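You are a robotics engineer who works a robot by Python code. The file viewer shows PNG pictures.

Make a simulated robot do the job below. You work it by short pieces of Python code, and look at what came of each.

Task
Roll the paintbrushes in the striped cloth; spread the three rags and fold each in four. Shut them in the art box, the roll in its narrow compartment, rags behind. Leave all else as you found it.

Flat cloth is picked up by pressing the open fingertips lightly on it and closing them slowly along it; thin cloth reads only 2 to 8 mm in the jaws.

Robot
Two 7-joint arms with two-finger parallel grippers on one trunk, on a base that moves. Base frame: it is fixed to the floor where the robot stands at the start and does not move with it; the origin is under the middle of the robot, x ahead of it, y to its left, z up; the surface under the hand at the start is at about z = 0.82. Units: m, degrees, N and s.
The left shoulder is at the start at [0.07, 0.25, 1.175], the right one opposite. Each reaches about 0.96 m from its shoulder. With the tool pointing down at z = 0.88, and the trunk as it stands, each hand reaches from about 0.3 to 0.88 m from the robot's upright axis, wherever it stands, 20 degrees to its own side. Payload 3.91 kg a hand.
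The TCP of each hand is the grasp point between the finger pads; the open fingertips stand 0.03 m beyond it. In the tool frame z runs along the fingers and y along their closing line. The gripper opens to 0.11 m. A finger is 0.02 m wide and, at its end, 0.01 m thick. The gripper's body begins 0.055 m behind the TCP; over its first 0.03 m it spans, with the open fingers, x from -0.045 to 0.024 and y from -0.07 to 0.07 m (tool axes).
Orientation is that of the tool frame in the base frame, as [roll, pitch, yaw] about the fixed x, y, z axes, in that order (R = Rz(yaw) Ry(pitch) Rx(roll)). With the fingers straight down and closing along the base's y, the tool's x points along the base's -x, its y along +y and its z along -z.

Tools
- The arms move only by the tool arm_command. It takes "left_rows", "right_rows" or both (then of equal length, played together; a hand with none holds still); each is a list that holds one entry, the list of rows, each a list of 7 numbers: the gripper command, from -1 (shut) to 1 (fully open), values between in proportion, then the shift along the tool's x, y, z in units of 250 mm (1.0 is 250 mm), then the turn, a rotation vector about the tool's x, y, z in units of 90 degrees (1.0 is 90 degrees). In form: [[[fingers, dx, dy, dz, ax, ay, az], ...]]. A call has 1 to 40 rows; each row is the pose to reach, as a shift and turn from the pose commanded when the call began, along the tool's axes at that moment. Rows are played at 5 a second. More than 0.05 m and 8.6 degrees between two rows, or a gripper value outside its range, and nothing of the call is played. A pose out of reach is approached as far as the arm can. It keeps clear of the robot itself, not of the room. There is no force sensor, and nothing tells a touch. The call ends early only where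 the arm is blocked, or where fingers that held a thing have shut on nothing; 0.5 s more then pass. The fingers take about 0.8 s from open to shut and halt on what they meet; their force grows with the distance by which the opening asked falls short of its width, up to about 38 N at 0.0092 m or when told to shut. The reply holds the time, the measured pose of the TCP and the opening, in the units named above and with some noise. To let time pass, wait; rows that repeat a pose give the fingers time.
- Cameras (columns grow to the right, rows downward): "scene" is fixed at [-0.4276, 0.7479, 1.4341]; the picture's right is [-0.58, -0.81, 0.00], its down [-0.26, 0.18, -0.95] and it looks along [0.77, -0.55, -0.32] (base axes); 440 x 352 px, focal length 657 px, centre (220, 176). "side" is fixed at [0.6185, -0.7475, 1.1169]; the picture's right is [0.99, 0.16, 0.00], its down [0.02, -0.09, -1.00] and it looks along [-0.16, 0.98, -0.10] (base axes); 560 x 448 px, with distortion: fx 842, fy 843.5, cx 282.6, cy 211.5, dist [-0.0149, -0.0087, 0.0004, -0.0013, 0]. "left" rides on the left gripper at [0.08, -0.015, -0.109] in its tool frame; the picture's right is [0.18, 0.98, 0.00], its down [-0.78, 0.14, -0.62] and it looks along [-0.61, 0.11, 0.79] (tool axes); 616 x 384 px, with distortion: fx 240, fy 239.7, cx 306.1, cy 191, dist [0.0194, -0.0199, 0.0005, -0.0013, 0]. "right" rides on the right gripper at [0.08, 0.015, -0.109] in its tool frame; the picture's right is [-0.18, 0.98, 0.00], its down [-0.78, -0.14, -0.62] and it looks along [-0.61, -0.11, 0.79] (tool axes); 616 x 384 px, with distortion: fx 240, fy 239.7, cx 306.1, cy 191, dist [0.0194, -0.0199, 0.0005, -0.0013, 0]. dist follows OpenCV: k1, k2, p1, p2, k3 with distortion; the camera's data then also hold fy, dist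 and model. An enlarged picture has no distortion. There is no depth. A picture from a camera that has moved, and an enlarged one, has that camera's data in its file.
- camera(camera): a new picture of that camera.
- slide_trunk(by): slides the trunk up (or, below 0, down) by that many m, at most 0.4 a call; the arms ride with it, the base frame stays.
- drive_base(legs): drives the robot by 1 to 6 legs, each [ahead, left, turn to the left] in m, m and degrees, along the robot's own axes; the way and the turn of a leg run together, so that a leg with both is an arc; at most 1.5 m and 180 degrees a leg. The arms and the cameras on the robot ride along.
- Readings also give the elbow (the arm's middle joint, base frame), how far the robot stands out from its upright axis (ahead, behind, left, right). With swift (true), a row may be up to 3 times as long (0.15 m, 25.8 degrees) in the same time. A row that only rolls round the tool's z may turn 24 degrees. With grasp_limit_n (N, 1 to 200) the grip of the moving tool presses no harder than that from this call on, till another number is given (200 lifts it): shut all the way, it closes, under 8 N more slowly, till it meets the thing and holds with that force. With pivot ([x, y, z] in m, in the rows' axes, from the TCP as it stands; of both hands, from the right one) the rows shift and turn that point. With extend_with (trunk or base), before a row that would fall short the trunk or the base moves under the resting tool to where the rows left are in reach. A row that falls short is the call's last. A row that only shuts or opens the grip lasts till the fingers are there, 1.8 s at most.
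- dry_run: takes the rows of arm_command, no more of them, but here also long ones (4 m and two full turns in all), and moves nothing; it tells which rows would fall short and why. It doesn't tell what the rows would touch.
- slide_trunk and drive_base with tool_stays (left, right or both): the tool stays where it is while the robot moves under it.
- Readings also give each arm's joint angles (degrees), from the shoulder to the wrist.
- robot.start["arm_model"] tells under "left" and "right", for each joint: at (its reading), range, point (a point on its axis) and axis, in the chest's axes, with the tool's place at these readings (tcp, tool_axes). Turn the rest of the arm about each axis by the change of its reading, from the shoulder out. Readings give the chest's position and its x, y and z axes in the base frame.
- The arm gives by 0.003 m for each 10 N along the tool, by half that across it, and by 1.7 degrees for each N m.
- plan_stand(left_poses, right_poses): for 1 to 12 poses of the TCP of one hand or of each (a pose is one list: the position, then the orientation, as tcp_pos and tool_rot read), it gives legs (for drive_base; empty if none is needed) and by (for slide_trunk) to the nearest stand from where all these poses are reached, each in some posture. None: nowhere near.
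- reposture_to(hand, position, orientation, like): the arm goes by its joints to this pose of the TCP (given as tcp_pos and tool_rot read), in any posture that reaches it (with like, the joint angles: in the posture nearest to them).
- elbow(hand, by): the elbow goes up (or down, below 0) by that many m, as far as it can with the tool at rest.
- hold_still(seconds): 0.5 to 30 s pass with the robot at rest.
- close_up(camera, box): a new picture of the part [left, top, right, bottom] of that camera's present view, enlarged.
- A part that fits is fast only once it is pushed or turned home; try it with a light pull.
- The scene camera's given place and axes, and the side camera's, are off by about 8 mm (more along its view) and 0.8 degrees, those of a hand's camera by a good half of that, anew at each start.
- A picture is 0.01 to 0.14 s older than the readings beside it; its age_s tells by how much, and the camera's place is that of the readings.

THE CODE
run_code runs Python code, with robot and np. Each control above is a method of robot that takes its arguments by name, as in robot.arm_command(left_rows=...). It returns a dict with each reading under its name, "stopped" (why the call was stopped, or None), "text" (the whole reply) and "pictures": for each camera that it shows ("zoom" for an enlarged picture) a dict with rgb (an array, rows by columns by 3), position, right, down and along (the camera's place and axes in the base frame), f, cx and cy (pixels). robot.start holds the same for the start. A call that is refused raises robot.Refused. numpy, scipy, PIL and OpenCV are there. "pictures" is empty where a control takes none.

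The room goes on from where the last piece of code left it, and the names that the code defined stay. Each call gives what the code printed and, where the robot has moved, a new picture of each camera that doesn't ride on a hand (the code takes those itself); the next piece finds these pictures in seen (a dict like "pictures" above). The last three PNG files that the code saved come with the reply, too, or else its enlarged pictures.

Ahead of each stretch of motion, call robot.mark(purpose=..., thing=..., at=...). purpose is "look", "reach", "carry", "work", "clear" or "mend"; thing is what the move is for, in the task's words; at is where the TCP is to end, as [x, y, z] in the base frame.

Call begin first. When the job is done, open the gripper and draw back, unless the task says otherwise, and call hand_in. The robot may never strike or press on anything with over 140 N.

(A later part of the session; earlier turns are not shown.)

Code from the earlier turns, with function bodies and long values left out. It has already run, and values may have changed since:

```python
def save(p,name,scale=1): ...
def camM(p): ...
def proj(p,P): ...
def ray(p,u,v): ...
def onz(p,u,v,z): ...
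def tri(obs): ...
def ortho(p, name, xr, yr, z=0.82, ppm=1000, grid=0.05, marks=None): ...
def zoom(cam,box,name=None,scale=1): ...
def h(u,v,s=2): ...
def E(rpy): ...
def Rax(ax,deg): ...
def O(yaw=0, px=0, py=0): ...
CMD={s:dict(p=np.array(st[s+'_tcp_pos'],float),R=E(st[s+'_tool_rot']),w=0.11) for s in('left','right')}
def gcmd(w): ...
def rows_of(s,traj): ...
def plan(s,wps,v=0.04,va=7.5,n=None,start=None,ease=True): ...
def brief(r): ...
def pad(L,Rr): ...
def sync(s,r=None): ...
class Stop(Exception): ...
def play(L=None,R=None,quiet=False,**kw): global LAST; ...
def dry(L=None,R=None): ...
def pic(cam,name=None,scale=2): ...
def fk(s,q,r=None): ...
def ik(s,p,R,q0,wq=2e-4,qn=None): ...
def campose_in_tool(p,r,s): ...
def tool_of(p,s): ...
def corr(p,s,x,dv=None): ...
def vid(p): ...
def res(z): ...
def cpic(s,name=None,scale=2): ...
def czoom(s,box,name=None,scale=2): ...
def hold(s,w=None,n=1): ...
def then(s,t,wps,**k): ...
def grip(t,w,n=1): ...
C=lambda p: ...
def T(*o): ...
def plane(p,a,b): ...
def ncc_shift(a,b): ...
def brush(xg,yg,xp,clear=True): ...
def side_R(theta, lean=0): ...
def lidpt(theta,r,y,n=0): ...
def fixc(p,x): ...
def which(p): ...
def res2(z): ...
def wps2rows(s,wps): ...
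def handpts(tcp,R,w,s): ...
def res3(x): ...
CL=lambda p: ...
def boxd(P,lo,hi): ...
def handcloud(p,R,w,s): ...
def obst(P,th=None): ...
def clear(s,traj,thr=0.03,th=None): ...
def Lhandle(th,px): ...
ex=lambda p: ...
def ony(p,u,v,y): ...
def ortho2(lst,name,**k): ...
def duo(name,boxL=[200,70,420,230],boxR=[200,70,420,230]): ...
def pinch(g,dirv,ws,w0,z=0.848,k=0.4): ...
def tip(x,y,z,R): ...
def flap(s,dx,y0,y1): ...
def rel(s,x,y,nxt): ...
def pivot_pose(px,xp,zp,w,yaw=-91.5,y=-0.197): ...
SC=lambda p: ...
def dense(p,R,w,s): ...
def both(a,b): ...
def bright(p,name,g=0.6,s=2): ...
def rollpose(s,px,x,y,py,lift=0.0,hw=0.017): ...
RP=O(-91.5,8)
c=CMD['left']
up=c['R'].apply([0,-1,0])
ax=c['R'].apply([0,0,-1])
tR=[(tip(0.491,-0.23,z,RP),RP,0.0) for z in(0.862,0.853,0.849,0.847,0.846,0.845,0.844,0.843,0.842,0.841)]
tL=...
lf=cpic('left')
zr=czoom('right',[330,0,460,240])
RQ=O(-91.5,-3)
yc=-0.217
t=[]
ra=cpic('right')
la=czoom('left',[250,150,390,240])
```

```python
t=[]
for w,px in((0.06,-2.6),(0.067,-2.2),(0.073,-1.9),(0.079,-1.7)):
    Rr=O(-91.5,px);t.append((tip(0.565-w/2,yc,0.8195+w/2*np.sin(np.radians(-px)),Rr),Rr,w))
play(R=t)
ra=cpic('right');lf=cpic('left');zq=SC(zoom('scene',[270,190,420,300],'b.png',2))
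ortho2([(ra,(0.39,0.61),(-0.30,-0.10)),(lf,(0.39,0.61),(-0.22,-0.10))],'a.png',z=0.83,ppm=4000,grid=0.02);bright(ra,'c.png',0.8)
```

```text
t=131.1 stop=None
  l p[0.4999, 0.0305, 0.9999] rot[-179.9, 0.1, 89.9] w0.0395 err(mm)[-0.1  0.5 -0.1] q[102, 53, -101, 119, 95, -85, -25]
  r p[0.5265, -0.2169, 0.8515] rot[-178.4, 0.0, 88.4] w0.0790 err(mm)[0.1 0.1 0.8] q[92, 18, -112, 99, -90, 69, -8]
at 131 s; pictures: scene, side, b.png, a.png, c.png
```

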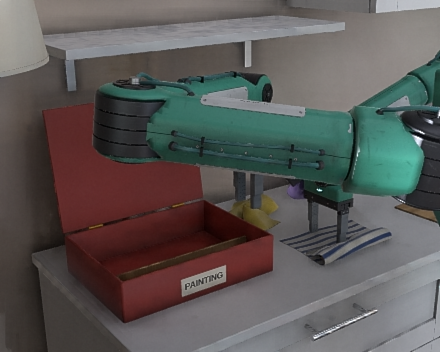

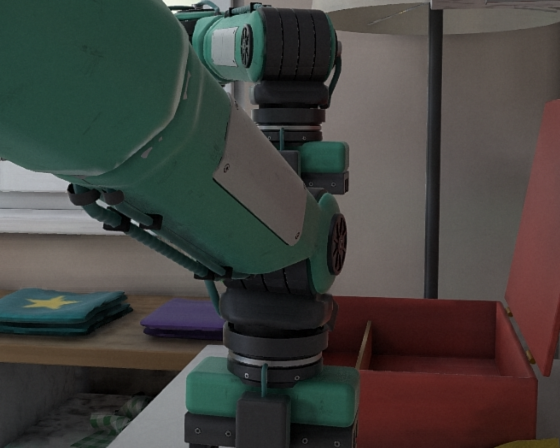

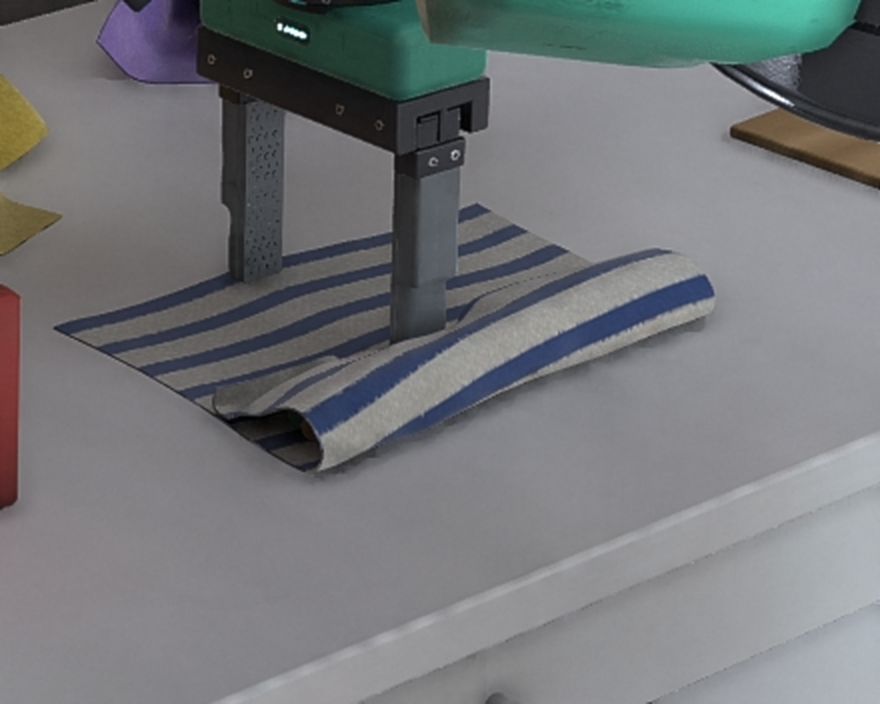

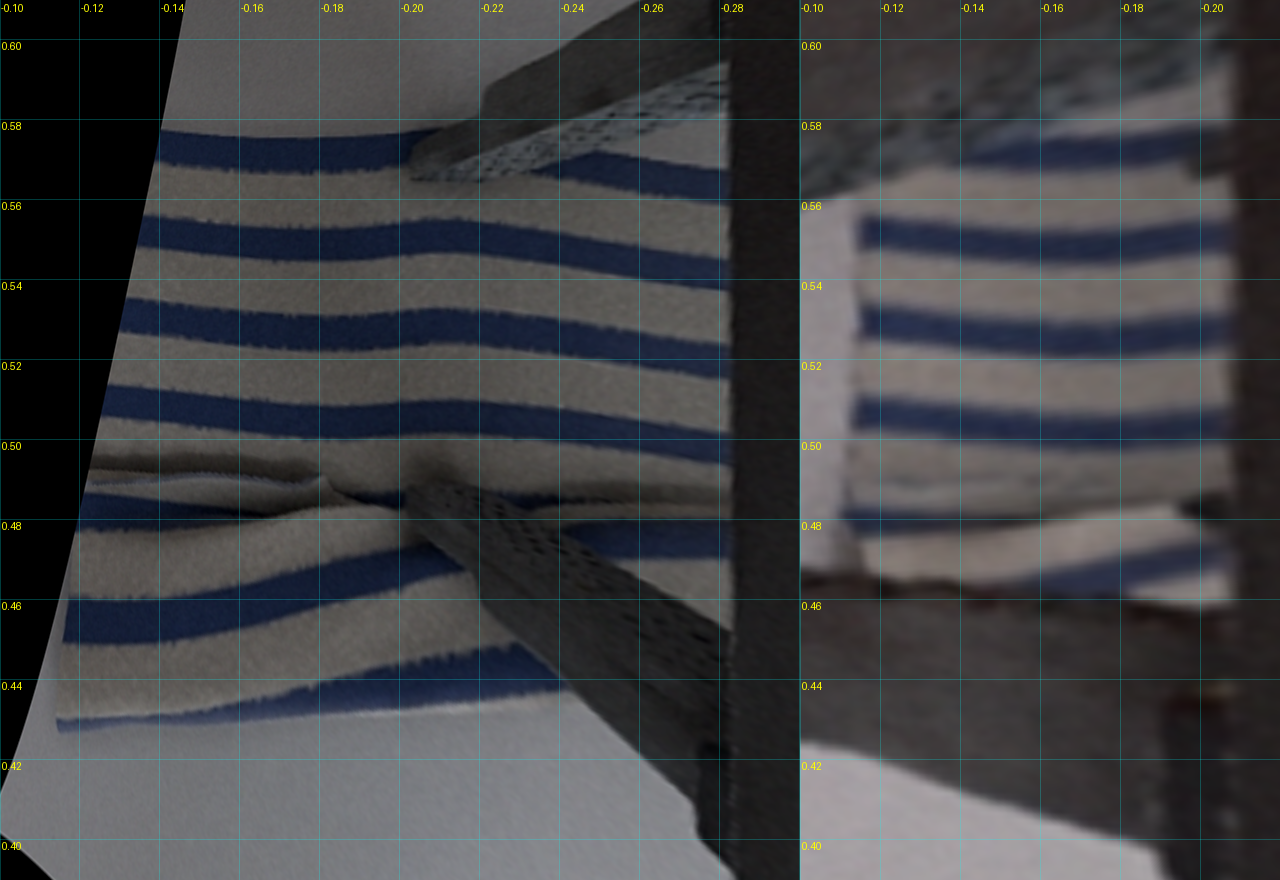

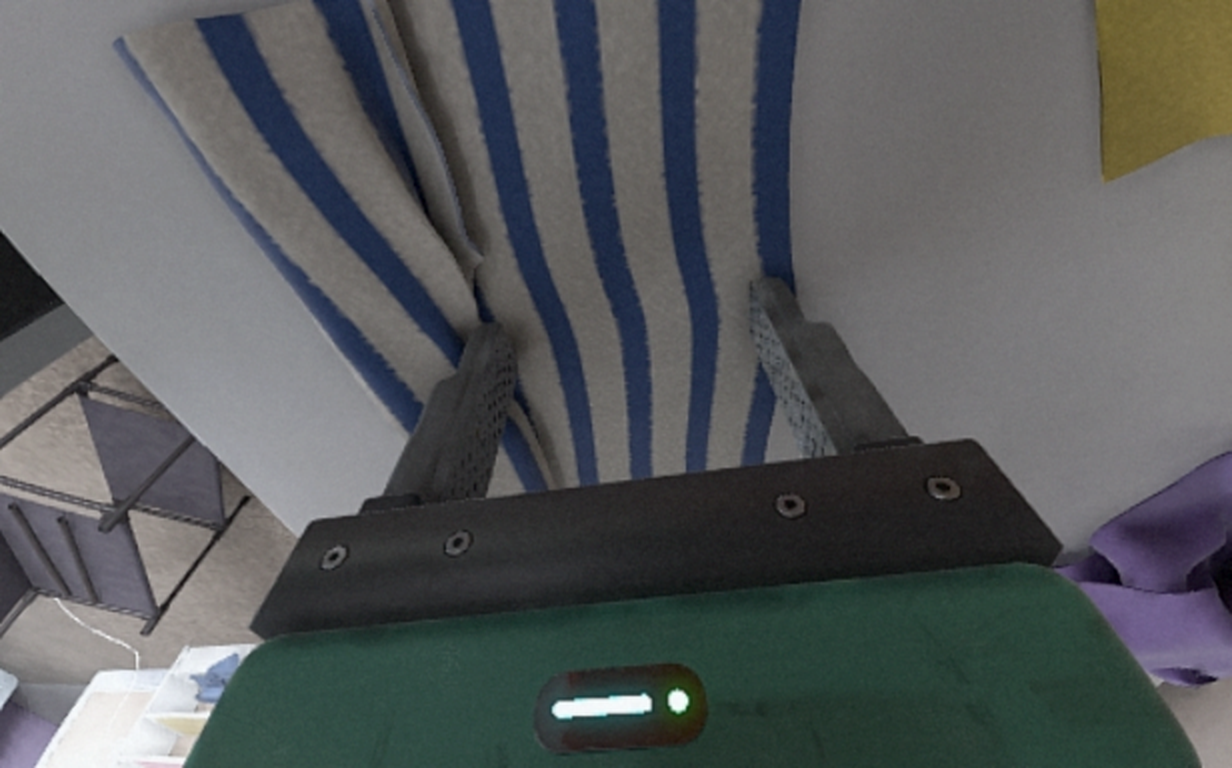

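```python
R2=O(-90,2);yR=-0.25;yL=-0.183
c=CMD['right']
t=[(c['p']+[0.002,0,0.002],c['R'],0.072),(c['p']+[0.005,0,0.008],c['R'],0.07)]
t=then('right',t,[(tip(0.528,-0.222,0.856,R2),R2,0.07),(tip(0.48,-0.243,0.872,R2),R2,0.07),(tip(0.459,yR,0.858,R2),R2,0.07),(tip(0.458,yR,0.824,R2),R2,0.068)],v=0.025)
robot.mark(purpose='work',thing='striped cloth',at=tip(0.468,yR,0.824,R2).round(3).tolist())
tl=plan('left',[([0.46,-0.02,0.97],O(-90,10),0.06)],n=len(t))
both(tl,t)
play(L=tl,R=t,quiet=True)
t=[]
for w,x in((0.061,0.4575),(0.054,0.459),(0.047,0.461),(0.04,0.4635),(0.033,0.466),(0.027,0.468)):t.append((tip(x,yR,0.824,R2),R2,w))
t=grip(t,0.027,3)
play(R=t,grasp_limit_n=20)
ra=cpic('right');bright(ra,'a.png',0.8);zq=SC(zoom('scene',[285,200,415,300],'b.png',2));la=czoom('left',[240,120,400,230]);bright(la,'c.png',0.7)
```

```text
hands (0.073, 'body', 'cam', 8)
t=135.7 stop=None
  l p[0.4599, -0.0198, 0.9699] rot[170.1, 0.2, 90.0] w0.0595 err(mm)[-0.1  0.2 -0.1] q[99, 49, -103, 130, 80, -80, -8]
  r p[0.4664, -0.2504, 0.855] rot[178.1, 0.0, 90.0] w0.0363 err(mm)[-0.6 -0.4  1. ] q[94, 23, -115, 114, -99, 68, 2]
at 136 s; pictures: scene, side, a.png, b.png, c.png
```

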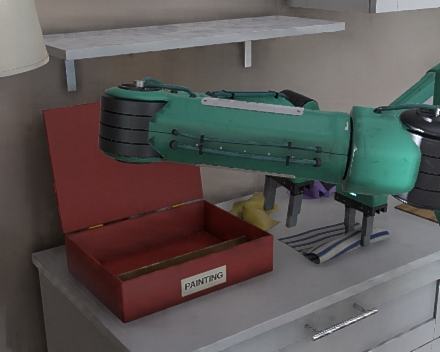

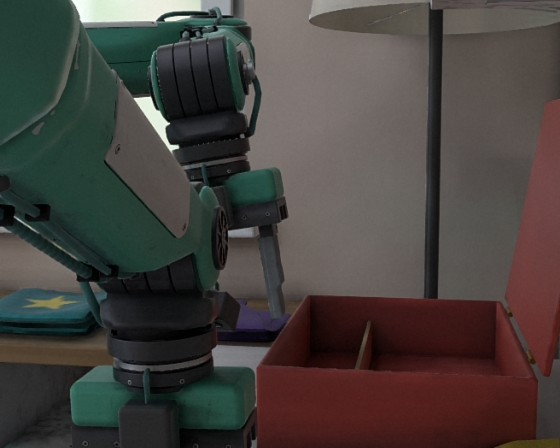

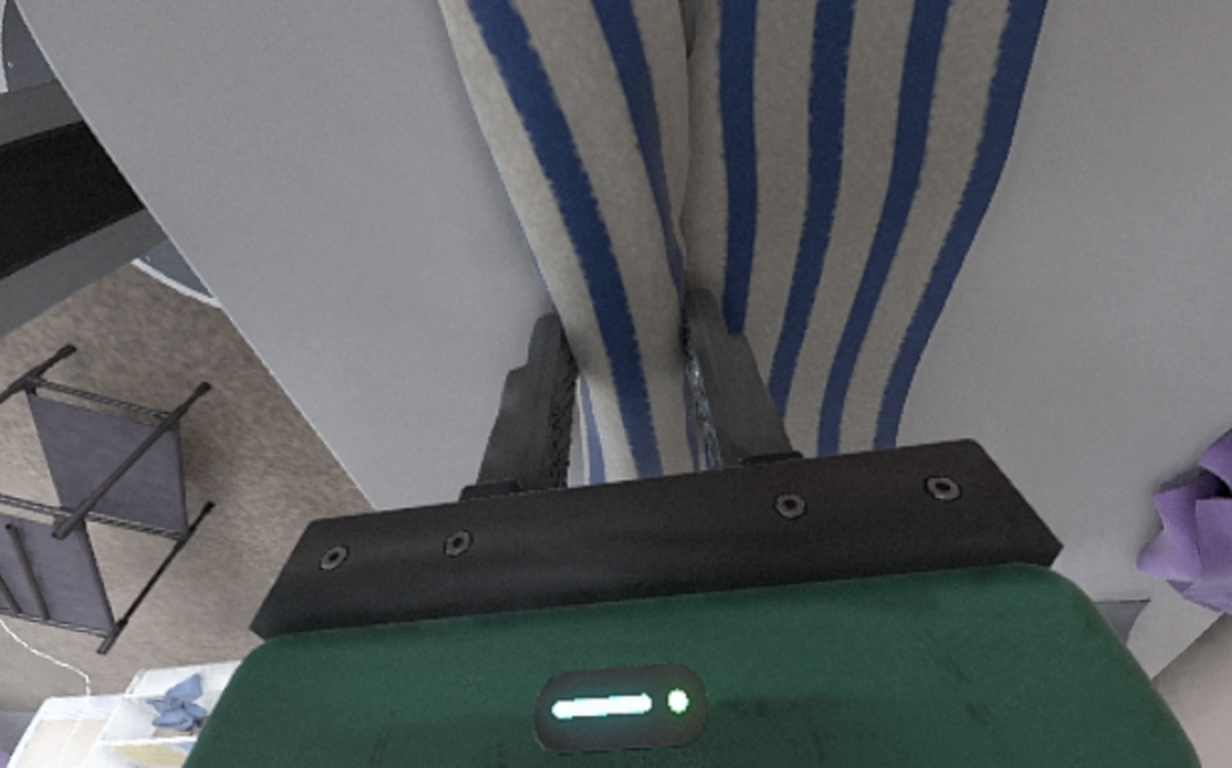

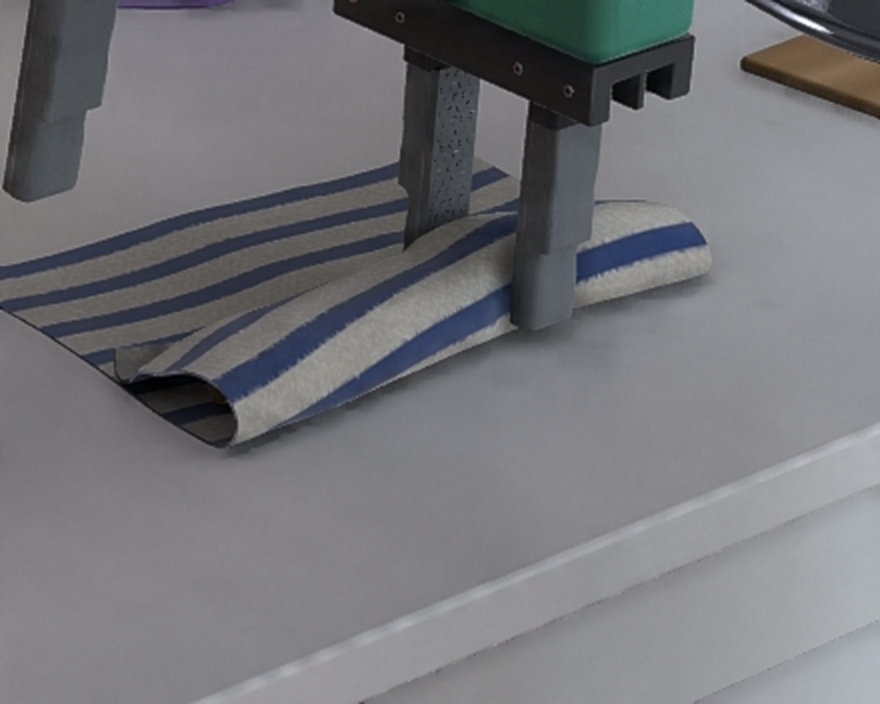

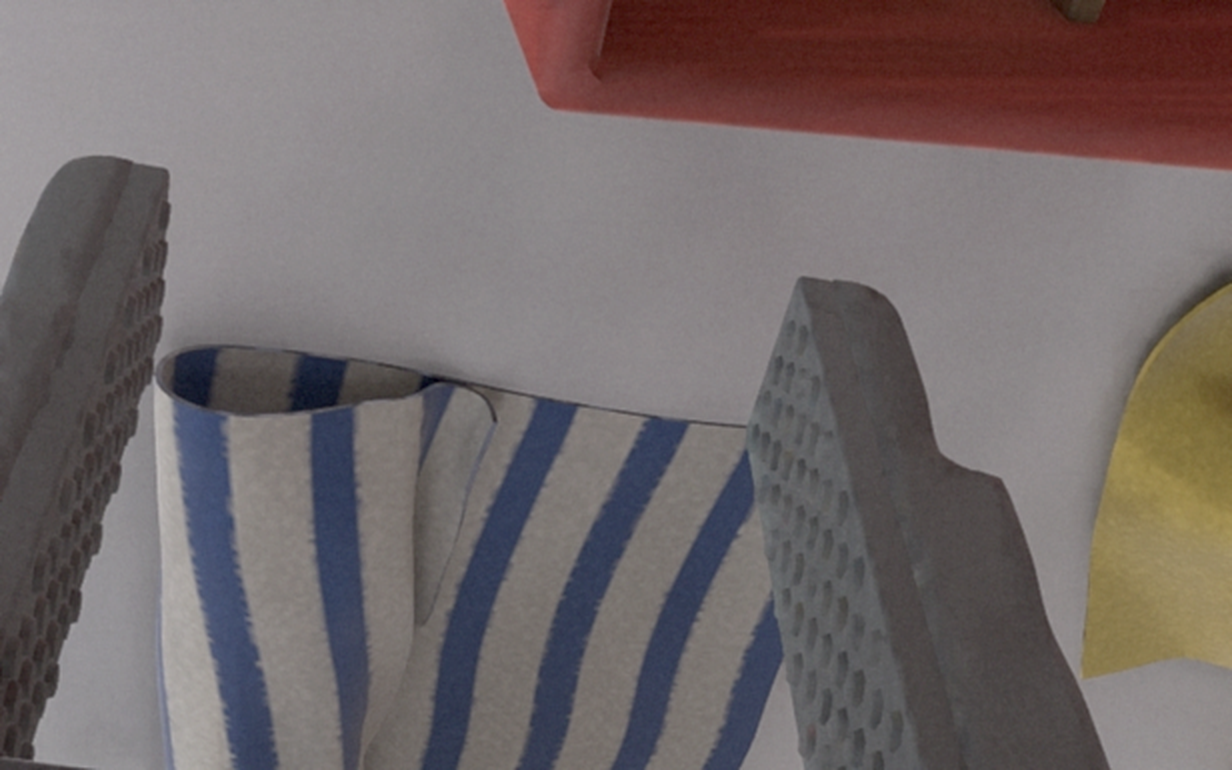

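```python
c=CMD['right'];w0=0.036
pv=c['p']+c['R'].apply([0,w0/2+0.009,0.029]);print(pv)
t=[]
for px in(-2,-8,-15,-22,-29,-36,-43,-49,-54,-58):
    f=(2-px)/60
    p,Rr=pivot_pose(px,pv[0]-0.004*f,0.8255+0.001*f,w0,yaw=-90,y=yR);t.append((p,Rr,0.027))
clear('right',t);both(hold('left'),t)
robot.mark(purpose='work',thing='striped cloth',at=t[-1][0].round(3).tolist())
R12=O(-90,12)
tl=plan('left',[([0.45,-0.06,0.955],R12,0.06)],n=len(t));both(tl,t)
play(L=tl,R=t,grasp_limit_n=15)
ra=cpic('right');bright(ra,'a.png',0.7);zq=SC(zoom('scene',[285,200,415,300],'b.png',2));la=czoom('left',[240,100,400,230]);bright(la,'c.png',0.7)
```

```text
[ 0.49494865 -0.25        0.82594168]
right n=10 {'fing-table': (0.007, 0), 'body-table': (0.017, 9)}
hands (0.074, 'body', 'cam', 0)
hands (0.069, 'body', 'cam', 1)
t=137.6 stop=stopped in row 7 (right hand): the held thing left the tool; the commanded pose is now the measured one
  l p[0.4528, -0.0467, 0.9604] rot[168.8, 0.1, 90.0] w0.0595 err(mm)[ 2.8 13.3  5.4] q[98, 44, -104, 131, 77, -80, -2]
  r p[0.4887, -0.2506, 0.8661] rot[-140.4, 0.1, 90.0] w0.0264 err(mm)[-12.5  -0.6   1.3] q[85, 19, -107, 85, -57, 89, -30]
clock: 137.6
left_tcp_pos: [0.4528, -0.0467, 0.9604]
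left_tool_rot: [168.8, 0.1, 90.0]
left_opening: 0.0595
left_joint angles: [97.9, 44.5, -103.7, 131.2, 77.3, -79.6, -1.7]
left_elbow: [0.3681, 0.315, 1.212]
right_tcp_pos: [0.4887, -0.2506, 0.8661]
right_tool_rot: [-140.4, 0.1, 90.0]
right_opening: 0.0264
right_joint angles: [85.3, 19.2, -107.4, 85.2, -57.3, 88.8, -29.6]
right_elbow: [0.452, -0.5651, 1.1379]
left joints allow a turn about the tool's z of: [170.0, -180.0]
right joints allow a turn about the tool's z of: [220.0, -150.0]
trunk travel left (down, up): [-0.611, 0.329]
robot x, y, heading: [0.0003, -0.1992, -0.2]
stands out: [0.67, 0.29, 0.59, 0.44]
chest position: [0.0045, -0.1996, 1.1755]
chest axes: [[1.0, -0.0017, -0.0038], [0.0017, 1.0, -0.0006], [0.0038, 0.0006, 1.0]]
stopped in row 7 (right hand): the held thing left the tool; the commanded pose is now the measured one
Traceback (most recent call last):
  File "code58", line 12, in <module>
    play(L=tl,R=t,grasp_limit_n=15)
    ~~~~^^^^^^^^^^^^^^^^^^^^^^^^^^^
  File "code5", line 71, in play
    print(brief(r));print(r['text']);raise Stop(r['stopped'])
                                     ^^^^^^^^^^^^^^^^^^^^^^^^
Stop: stopped in row 7 (right hand): the held thing left the tool; the commanded pose is now the measured one
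at 138 s; pictures: scene, side
```

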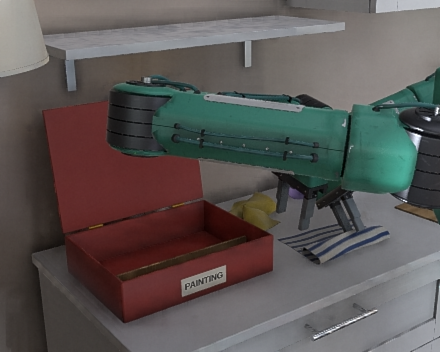

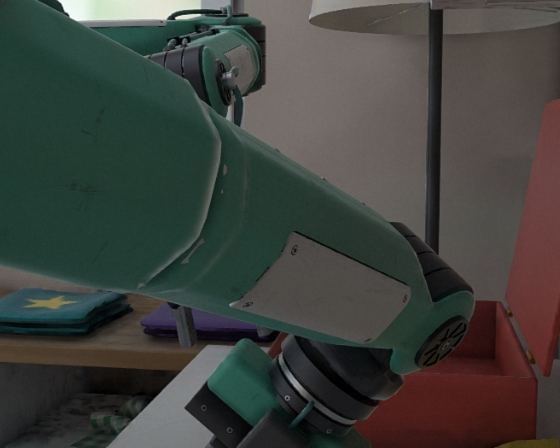

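```python
sync('left');sync('right')
ra=cpic('right');bright(ra,'a.png',0.7);zq=SC(zoom('scene',[285,200,415,300],'b.png',2));la=czoom('left',[240,100,400,230]);bright(la,'c.png',0.7)
```

```text
at 138 s; pictures: a.png, b.png, c.png
```

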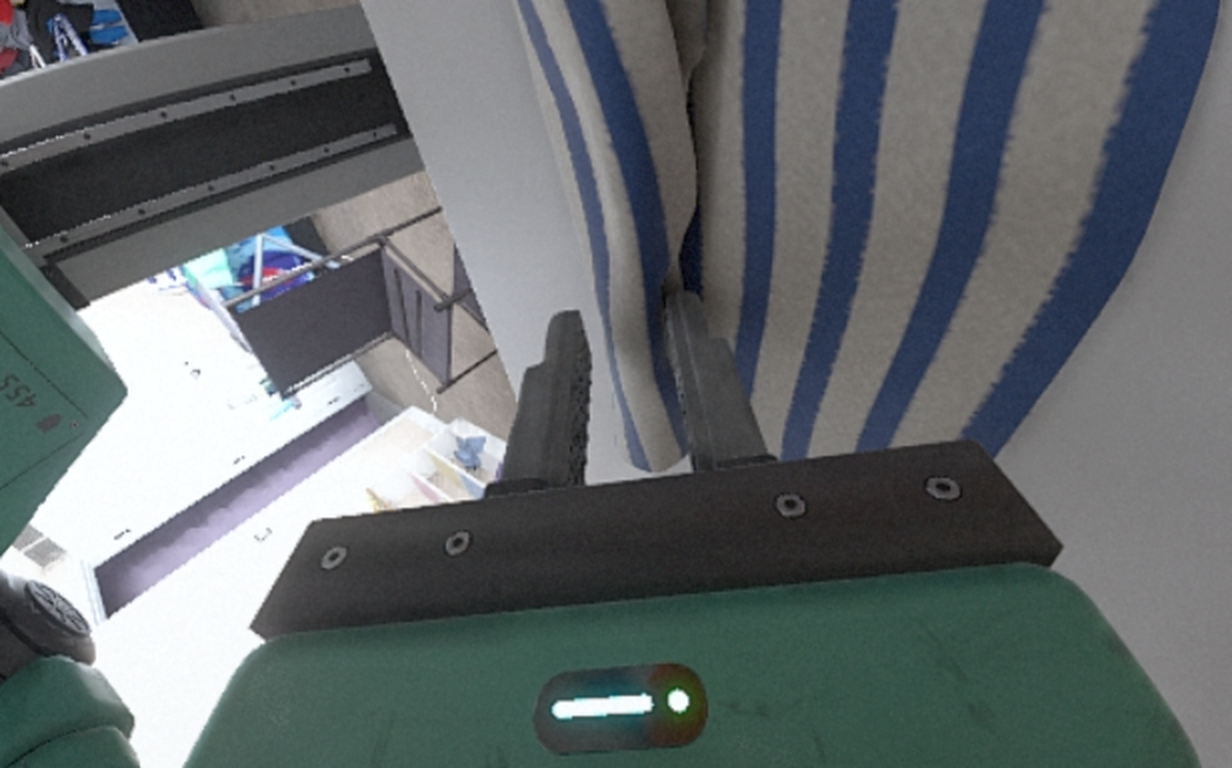

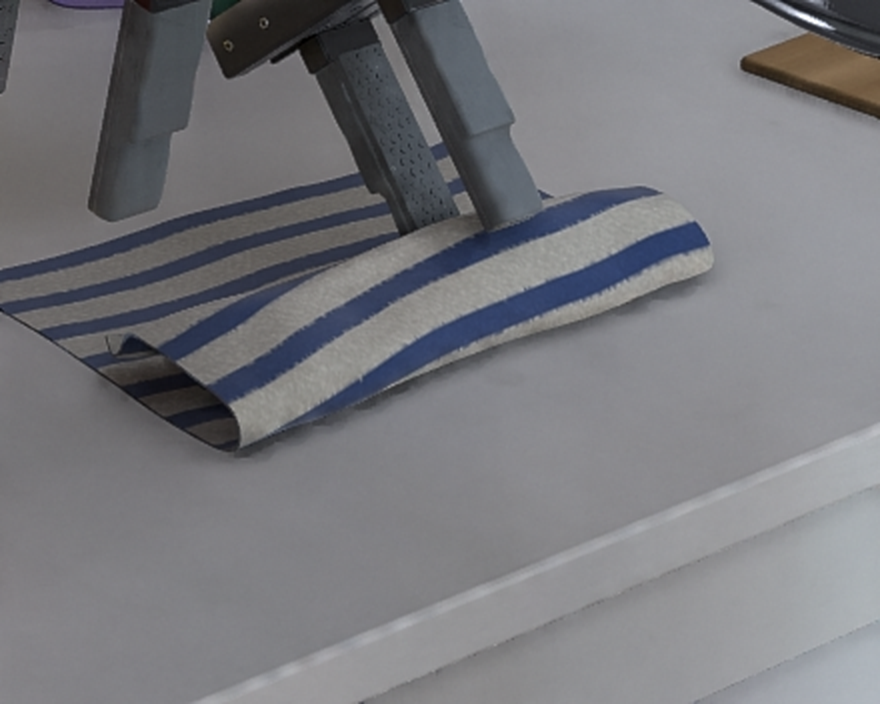

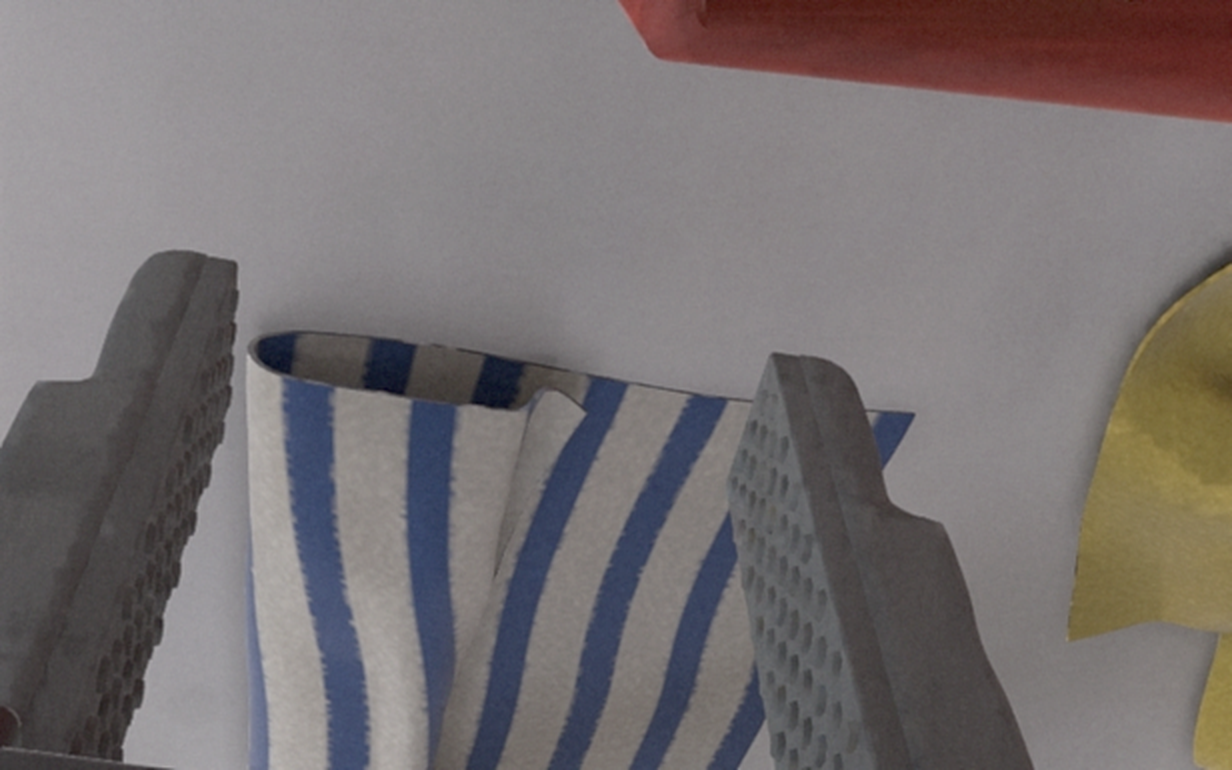

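```python
c=CMD['right'];ax=c['R'].apply([0,0,-1])
RT=O(-90,5,22);R5=O(-90,5);yR=-0.286;yL=-0.153
tR=plan('right',[(c['p']+[0.008,0,0.003],None,0.034),(c['p']+ax*0.035+[0.008,-0.005,0.005],None,0.045),(tip(0.475,yR-0.01,0.882,O(-90,-10,16)),O(-90,-10,16),0.07),(tip(0.465,yR-0.008,0.868,RT),RT,0.075)],v=0.025,va=8)
tL=plan('left',[(tip(0.465,-0.10,0.91,R5),R5,0.08),(tip(0.468,yL+0.003,0.868,R5),R5,0.088)],n=len(tR))
clear('right',tR);both(tL,tR)
robot.mark(purpose='mend',thing='striped cloth',at=tip(0.468,yR,0.826,RT).round(3).tolist())
play(L=tL,R=tR)
ra=cpic('right');lf=cpic('left');zq=SC(zoom('scene',[285,200,415,300],'b.png',2))
ortho2([(lf,(0.40,0.60),(-0.25,-0.09)),(ra,(0.40,0.60),(-0.35,-0.19))],'a.png',z=0.828,ppm=4000,grid=0.02);la=czoom('left',[230,60,400,200]);bright(la,'c.png',0.7)
```

```text
right n=10 {'fing-table': (0.014, 0)}
hands (0.035, 'wrist', 'cam', 9)
t=141.3 stop=None
  l p[0.4658, -0.1498, 0.8981] rot[175.1, -0.2, 90.2] w0.0876 err(mm)[0.4 0.2 0.2] q[90, 27, -104, 118, 78, -78, 3]
  r p[0.4626, -0.3055, 0.8959] rot[174.8, -22.1, 92.0] w0.0754 err(mm)[ 0.  -0.3  0.2] q[91, 46, -108, 124, -101, 52, -11]
at 141 s; pictures: scene, side, b.png, a.png, c.png
```

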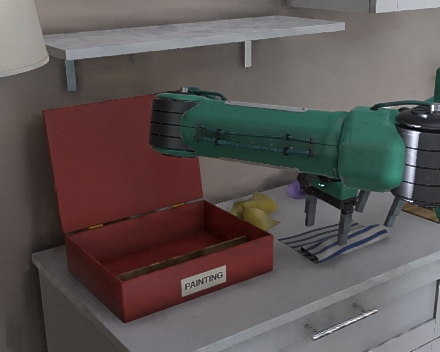

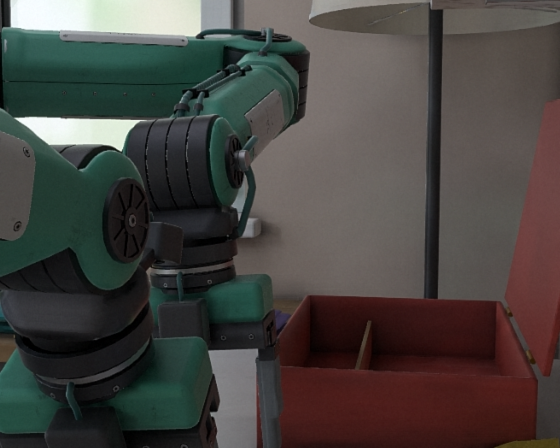

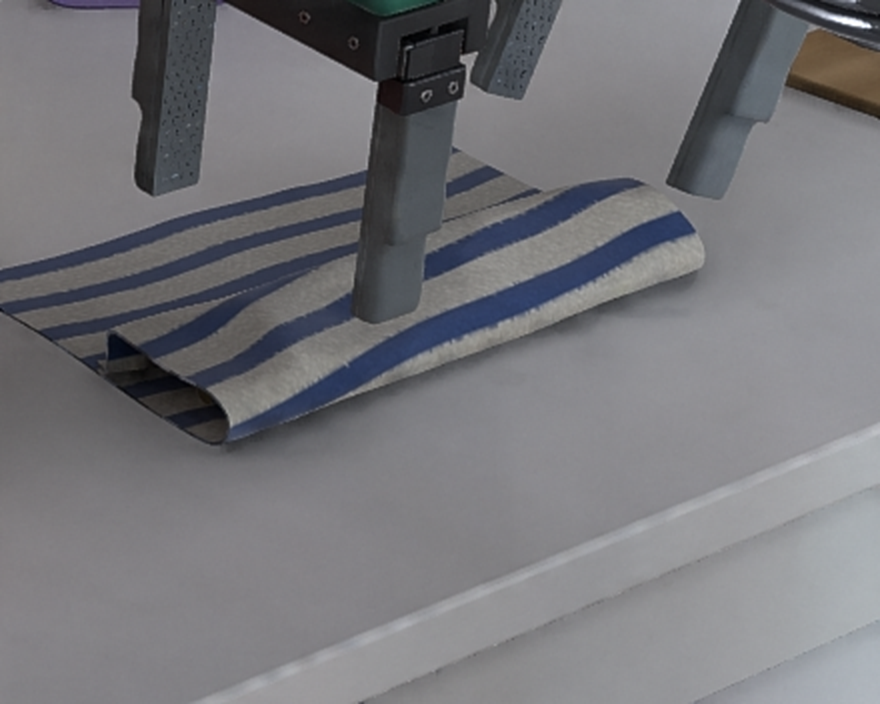

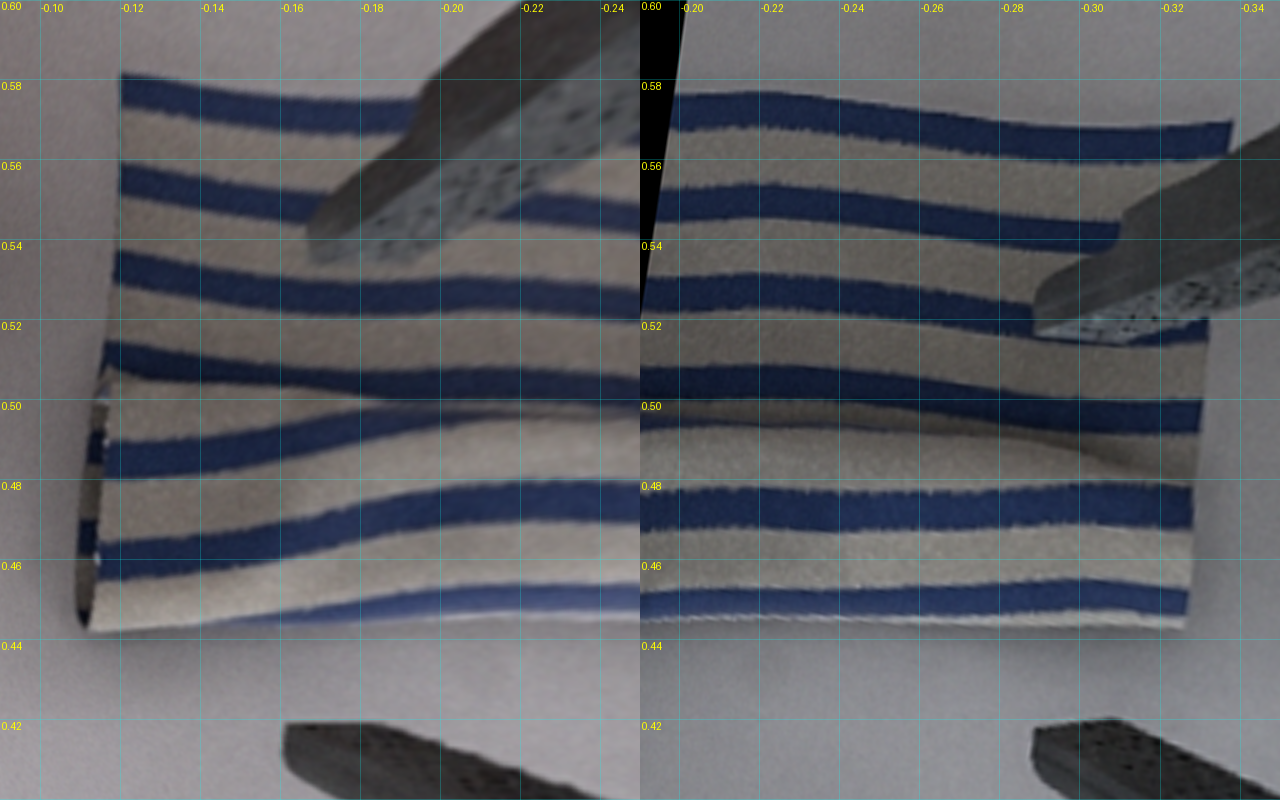

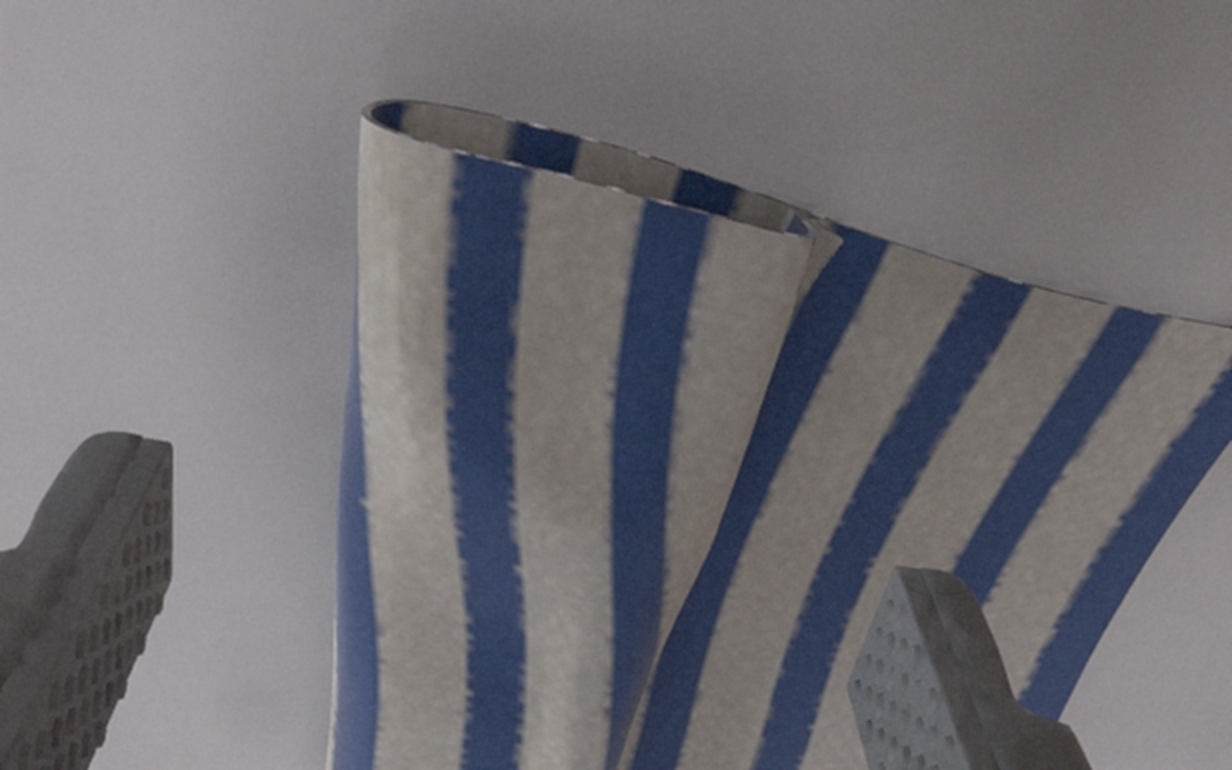

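```python
zr=czoom('right',[270,110,390,215]);bright(zr,'a.png',0.6)
zl=czoom('left',[300,75,360,125]);bright(zl,'b.png',0.5)
zs_=zoom('scene',[295,240,330,268]);bright(zs_,'c.png',0.6)
```

```text
at 141 s; pictures: a.png, b.png, c.png
```

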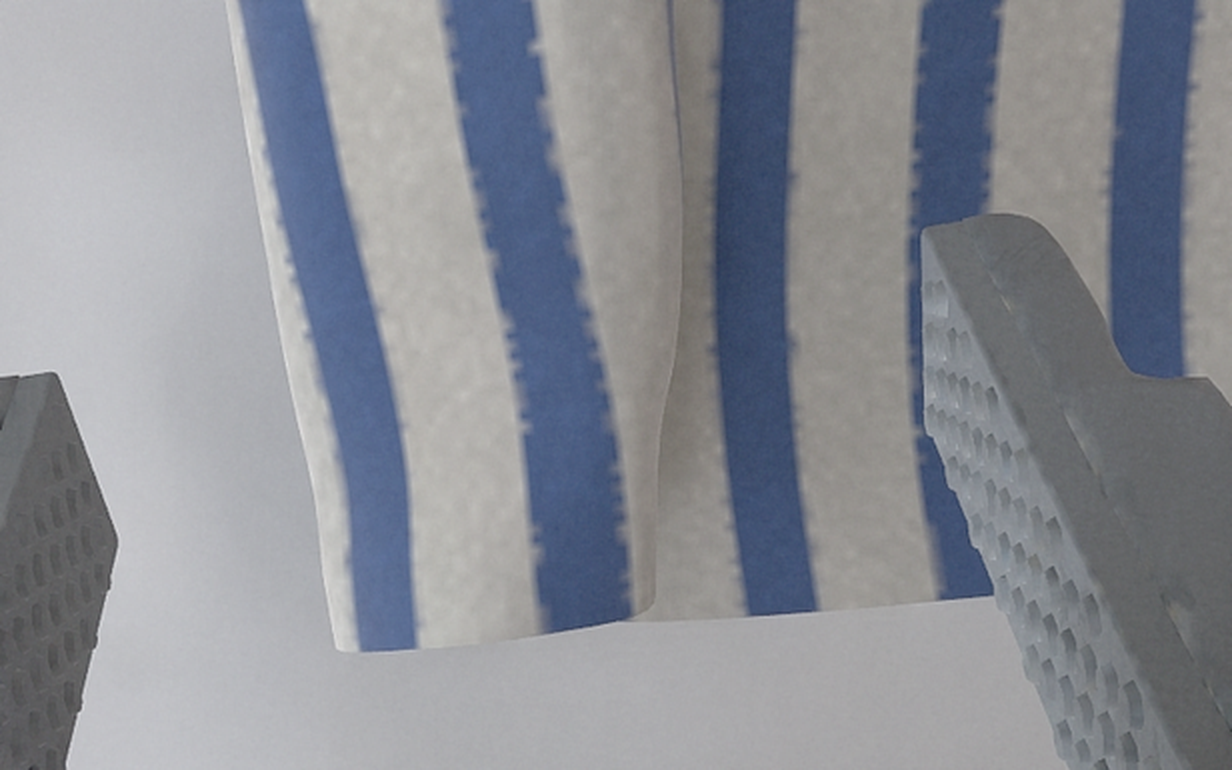

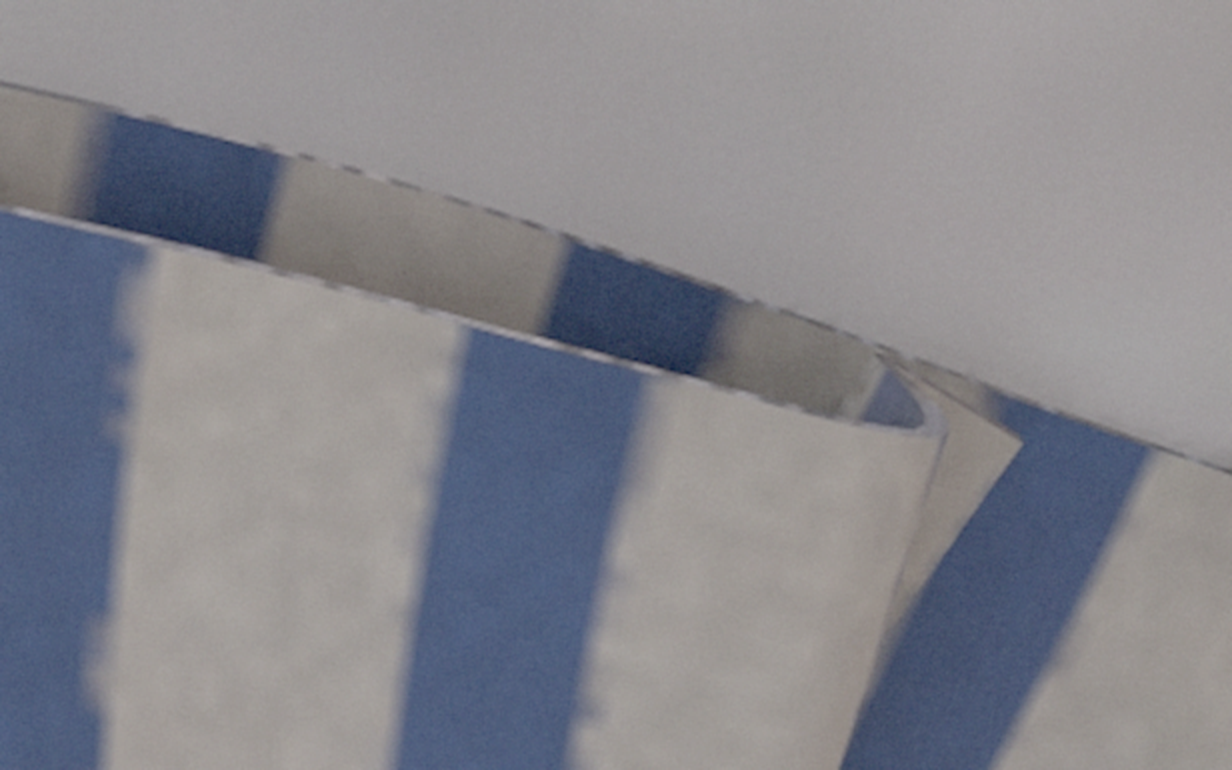

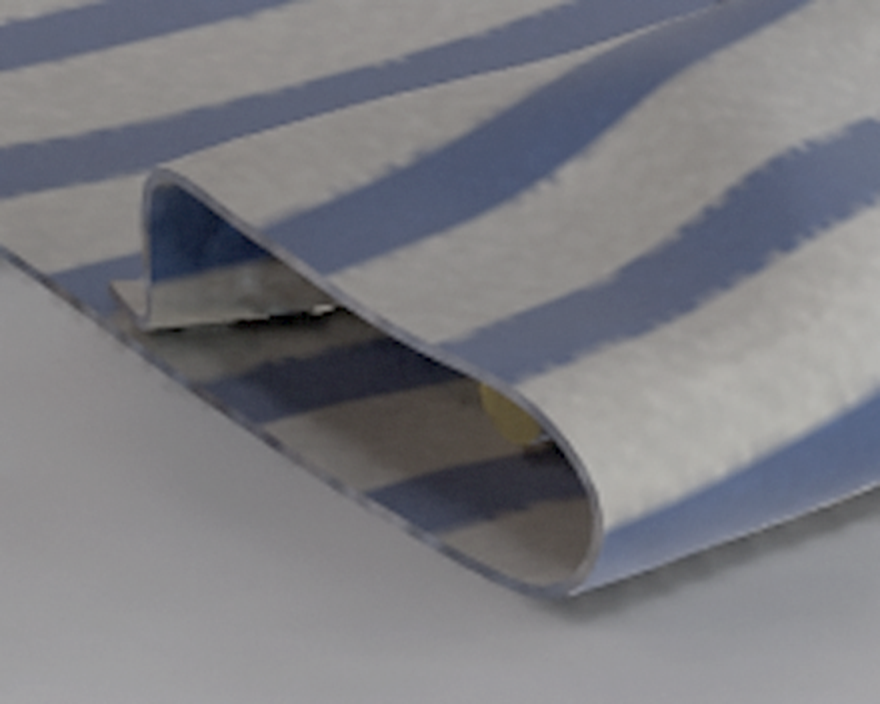

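```python
yL=-0.151;yR=-0.283;zL=0.8222;zR=0.8222+0.0037
tL=plan('left',[(tip(0.474,yL,0.845,R5),R5,0.08),(tip(0.474,yL,zL+0.0015,R5),R5,0.076)],n=4)
tR=plan('right',[(tip(0.468,yR-0.003,0.848,RT),RT,0.068),(tip(0.468,yR,zR+0.001,RT),RT,0.064)],n=4)
for f in(0.15,0.3,0.45,0.6,0.72,0.84,1.0,1.0,1.0):
    tL.append((tip(0.474-0.008*f,yL,zL+0.0015*(1-f),R5),R5,0.076-0.068*f))
    tR.append((tip(0.468-0.002*f,yR,zR+0.001*(1-f),RT),RT,0.064-0.056*f))
clear('left',tL);clear('right',tR);both(tL,tR)
robot.mark(purpose='work',thing='striped cloth',at=tR[-1][0].round(3).tolist())
play(L=tL,R=tR,grasp_limit_n=25)
ra=czoom('right',[200,0,480,230]);bright(ra,'a.png',0.7);zq=SC(zoom('scene',[285,200,415,300],'b.png',2));la=czoom('left',[240,70,400,200]);bright(la,'c.png',0.6)
```

```text
left n=13 {'fing-table': (0.002, 3)}
right n=13 {'fing-table': (0.002, 3)}
hands (0.023, 'wrist', 'cam', 4)
t=144.6 stop=None
  l p[0.4638, -0.1504, 0.8524] rot[174.9, 0.1, 90.3] w0.0220 err(mm)[0.4 0.6 0.3] q[86, 26, -108, 116, 73, -75, 4]
  r p[0.4635, -0.2938, 0.855] rot[174.8, -22.4, 92.1] w0.0209 err(mm)[-0.1  0.4  1.4] q[86, 43, -110, 122, -106, 50, -9]
at 147 s; pictures: scene, side, a.png, b.png, c.png
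```

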